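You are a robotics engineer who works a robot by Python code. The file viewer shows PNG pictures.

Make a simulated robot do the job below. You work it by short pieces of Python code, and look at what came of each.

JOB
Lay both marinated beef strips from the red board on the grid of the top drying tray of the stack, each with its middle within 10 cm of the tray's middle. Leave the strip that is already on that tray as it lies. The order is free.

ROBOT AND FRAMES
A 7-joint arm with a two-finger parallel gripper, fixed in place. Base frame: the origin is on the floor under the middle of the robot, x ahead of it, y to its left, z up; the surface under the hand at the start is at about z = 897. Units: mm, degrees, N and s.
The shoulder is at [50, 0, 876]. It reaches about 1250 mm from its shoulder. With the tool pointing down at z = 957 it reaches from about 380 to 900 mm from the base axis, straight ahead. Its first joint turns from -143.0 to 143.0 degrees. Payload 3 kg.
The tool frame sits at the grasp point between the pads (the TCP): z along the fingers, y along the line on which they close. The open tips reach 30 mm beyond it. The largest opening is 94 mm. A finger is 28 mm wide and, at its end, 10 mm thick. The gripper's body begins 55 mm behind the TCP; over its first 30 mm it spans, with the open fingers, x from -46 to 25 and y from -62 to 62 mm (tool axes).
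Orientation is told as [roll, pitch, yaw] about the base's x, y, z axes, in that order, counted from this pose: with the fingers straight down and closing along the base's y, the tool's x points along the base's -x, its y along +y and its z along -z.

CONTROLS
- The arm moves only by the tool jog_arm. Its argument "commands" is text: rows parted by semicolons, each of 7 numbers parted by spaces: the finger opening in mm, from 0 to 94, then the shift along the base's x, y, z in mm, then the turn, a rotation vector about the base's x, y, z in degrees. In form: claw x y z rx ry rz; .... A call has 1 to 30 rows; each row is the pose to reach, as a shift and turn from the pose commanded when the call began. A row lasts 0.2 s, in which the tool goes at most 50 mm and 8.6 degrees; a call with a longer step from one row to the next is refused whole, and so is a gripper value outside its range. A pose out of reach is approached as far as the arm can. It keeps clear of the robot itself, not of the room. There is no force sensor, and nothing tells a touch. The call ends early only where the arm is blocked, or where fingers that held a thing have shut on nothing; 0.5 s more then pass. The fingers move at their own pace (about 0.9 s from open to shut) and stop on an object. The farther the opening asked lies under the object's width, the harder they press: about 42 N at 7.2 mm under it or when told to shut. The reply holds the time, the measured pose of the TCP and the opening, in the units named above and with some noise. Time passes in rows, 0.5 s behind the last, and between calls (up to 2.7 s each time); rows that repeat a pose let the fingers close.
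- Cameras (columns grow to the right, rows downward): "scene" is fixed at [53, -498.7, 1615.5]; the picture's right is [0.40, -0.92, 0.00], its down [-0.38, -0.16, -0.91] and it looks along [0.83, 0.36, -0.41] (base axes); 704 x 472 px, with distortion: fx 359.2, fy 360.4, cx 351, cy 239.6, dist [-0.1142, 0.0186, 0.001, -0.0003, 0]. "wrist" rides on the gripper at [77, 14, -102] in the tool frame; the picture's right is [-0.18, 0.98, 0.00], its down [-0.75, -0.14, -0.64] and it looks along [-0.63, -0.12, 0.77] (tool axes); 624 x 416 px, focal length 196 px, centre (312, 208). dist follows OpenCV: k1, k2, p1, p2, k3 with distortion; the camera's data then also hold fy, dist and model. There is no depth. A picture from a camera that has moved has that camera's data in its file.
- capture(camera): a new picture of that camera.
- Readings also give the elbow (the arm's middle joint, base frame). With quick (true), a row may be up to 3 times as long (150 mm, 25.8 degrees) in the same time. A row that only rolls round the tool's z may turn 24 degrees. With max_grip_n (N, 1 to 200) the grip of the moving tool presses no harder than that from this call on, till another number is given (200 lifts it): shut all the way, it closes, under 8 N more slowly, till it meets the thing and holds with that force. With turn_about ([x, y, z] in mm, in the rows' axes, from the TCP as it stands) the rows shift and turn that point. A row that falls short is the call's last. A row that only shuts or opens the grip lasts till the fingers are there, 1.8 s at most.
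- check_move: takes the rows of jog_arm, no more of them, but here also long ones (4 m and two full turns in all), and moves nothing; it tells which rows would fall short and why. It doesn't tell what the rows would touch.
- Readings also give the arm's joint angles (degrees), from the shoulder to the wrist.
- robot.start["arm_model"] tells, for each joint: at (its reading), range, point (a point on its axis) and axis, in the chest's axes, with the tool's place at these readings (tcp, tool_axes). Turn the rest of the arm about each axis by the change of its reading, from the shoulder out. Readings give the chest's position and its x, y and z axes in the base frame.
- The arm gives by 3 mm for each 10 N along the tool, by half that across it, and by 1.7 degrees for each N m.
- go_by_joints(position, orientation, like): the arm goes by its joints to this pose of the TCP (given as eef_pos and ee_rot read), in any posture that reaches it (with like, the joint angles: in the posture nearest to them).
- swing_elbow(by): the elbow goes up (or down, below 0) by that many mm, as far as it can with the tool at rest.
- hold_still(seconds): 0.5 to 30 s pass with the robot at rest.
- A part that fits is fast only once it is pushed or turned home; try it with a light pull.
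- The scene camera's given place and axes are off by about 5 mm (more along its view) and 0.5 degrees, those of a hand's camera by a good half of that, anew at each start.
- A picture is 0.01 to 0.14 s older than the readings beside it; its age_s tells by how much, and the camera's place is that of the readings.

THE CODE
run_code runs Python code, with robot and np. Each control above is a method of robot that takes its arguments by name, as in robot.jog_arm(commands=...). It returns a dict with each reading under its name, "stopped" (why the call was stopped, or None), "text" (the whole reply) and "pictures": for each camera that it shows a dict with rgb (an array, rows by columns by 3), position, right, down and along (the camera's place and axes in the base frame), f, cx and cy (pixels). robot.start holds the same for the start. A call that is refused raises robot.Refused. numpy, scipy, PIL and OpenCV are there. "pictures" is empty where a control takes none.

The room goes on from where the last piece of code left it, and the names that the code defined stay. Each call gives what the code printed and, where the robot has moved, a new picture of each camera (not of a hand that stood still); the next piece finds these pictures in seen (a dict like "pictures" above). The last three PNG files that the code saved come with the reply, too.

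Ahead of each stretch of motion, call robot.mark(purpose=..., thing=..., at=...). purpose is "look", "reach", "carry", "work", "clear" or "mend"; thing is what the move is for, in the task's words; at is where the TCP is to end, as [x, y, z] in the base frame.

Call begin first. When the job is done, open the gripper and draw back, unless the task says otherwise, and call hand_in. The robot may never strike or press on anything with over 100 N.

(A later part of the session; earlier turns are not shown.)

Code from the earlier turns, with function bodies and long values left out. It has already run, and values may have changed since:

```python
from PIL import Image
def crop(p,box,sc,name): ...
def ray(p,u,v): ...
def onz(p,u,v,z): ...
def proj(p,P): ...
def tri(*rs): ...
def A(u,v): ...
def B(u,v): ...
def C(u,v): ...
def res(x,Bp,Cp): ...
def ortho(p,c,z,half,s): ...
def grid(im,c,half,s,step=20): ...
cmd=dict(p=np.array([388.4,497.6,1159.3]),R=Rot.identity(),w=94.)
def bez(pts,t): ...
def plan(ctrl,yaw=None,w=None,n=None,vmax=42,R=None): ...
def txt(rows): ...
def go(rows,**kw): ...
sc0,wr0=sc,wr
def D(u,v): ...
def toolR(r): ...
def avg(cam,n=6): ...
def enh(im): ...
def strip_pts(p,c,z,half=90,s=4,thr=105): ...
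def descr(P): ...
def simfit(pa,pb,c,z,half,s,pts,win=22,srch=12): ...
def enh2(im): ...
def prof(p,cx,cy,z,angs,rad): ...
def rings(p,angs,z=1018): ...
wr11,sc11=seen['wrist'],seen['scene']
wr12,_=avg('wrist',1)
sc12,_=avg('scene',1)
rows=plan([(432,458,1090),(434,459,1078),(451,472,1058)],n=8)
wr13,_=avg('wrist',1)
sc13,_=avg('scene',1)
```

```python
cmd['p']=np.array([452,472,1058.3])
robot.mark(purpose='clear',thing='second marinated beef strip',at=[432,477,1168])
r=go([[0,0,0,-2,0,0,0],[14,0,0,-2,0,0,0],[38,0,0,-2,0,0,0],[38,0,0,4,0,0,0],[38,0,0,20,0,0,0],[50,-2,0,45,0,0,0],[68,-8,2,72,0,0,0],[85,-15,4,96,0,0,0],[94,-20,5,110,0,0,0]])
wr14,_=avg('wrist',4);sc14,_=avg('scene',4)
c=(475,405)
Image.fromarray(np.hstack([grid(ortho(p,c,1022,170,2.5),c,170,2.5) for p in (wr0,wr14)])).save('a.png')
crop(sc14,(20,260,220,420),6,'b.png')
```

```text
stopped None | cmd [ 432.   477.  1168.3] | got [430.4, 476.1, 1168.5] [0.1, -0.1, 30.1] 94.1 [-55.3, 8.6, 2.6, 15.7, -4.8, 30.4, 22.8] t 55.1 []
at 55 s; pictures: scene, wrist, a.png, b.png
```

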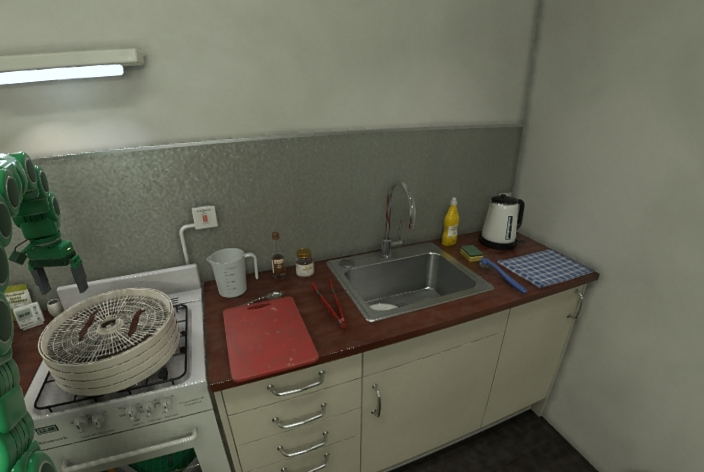

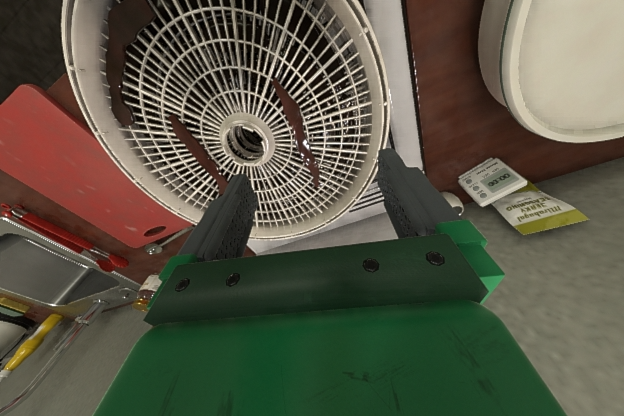

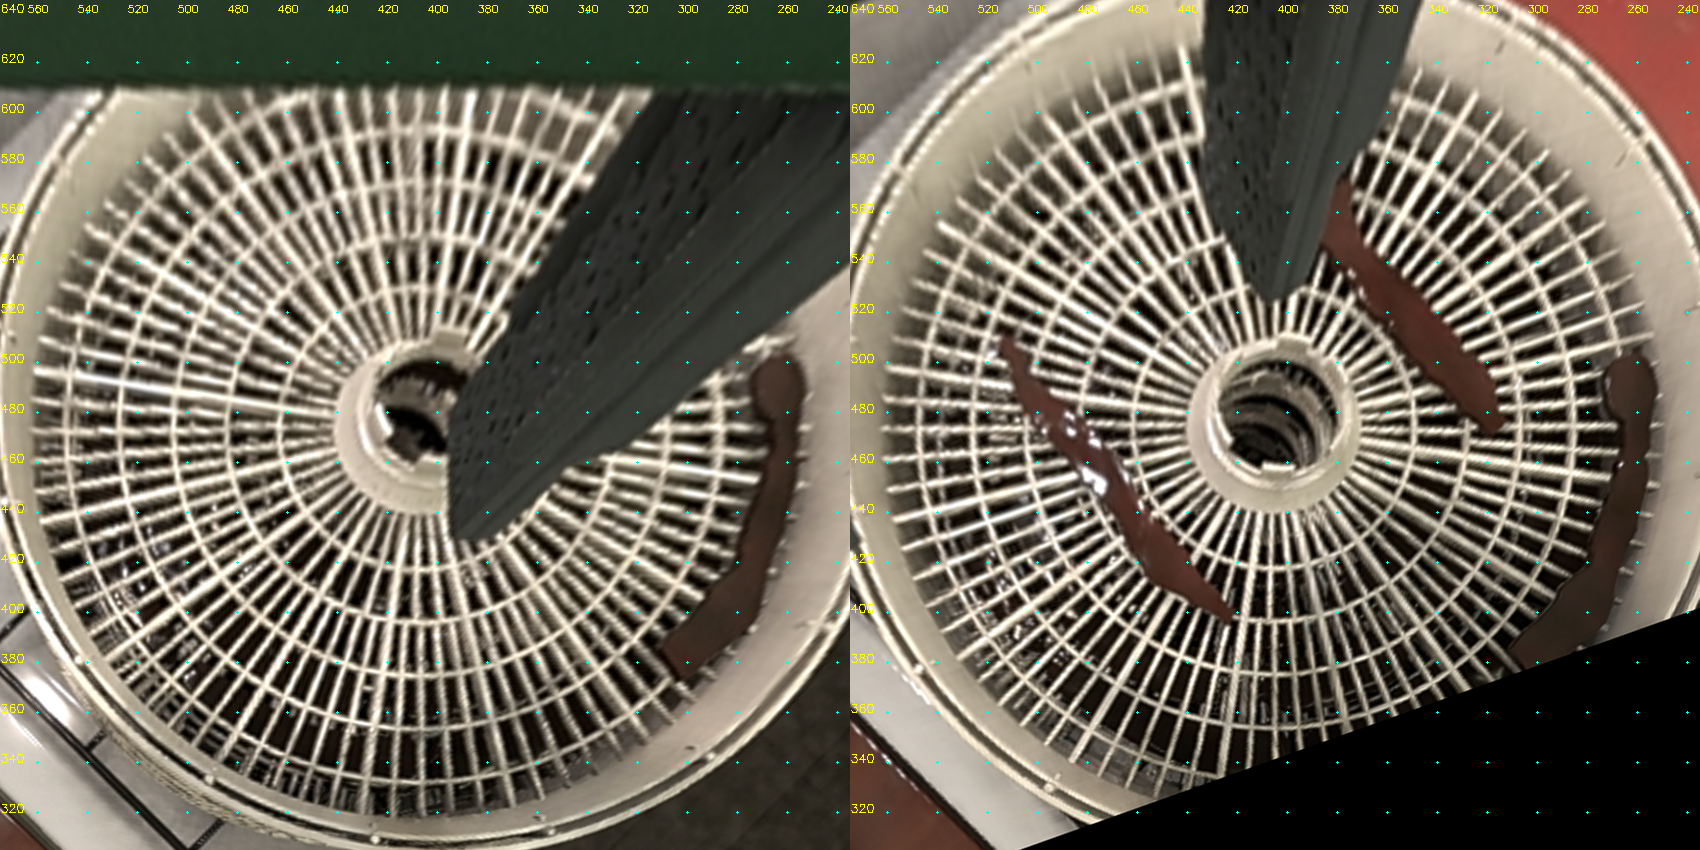

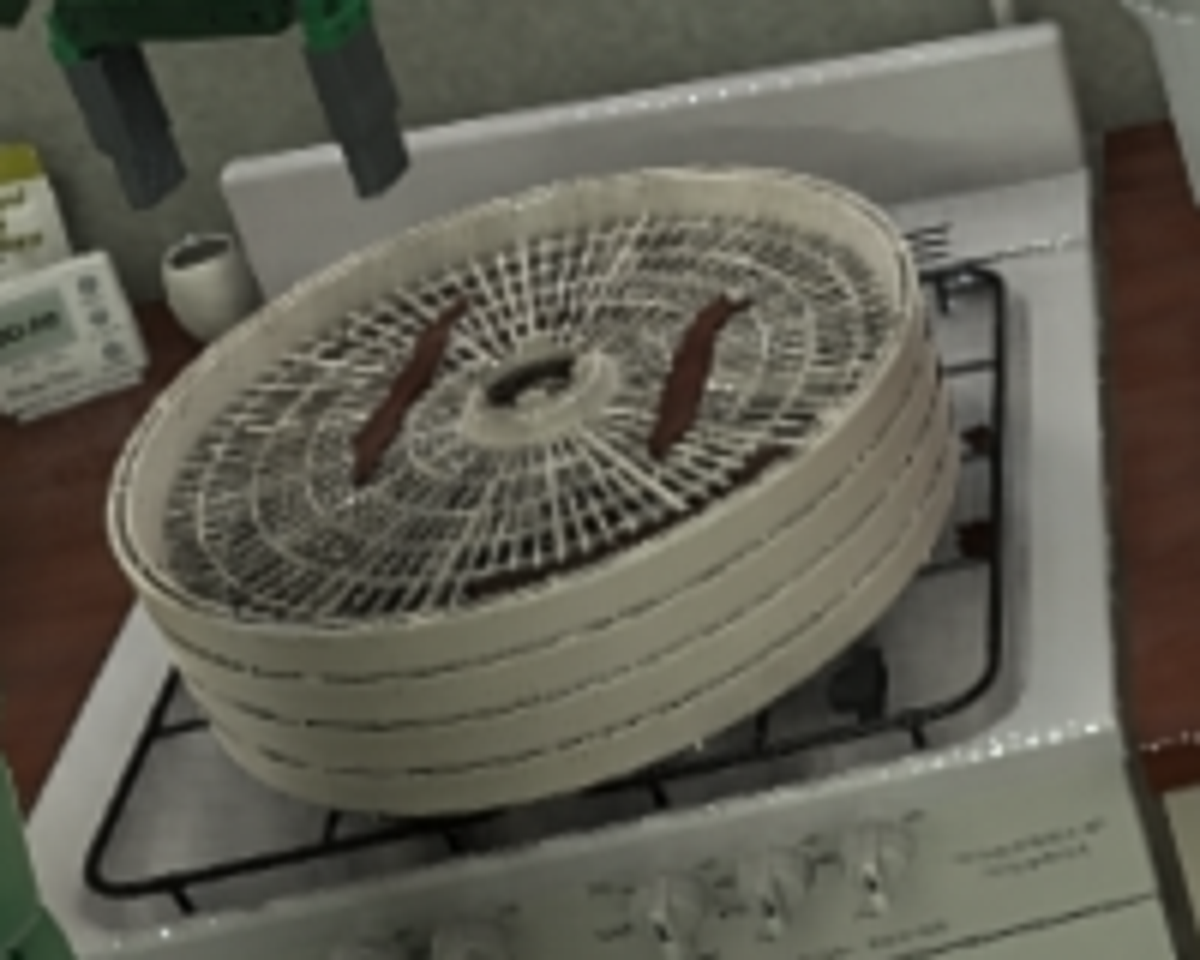

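Request:
hand_in()

```text
Handed in.
```

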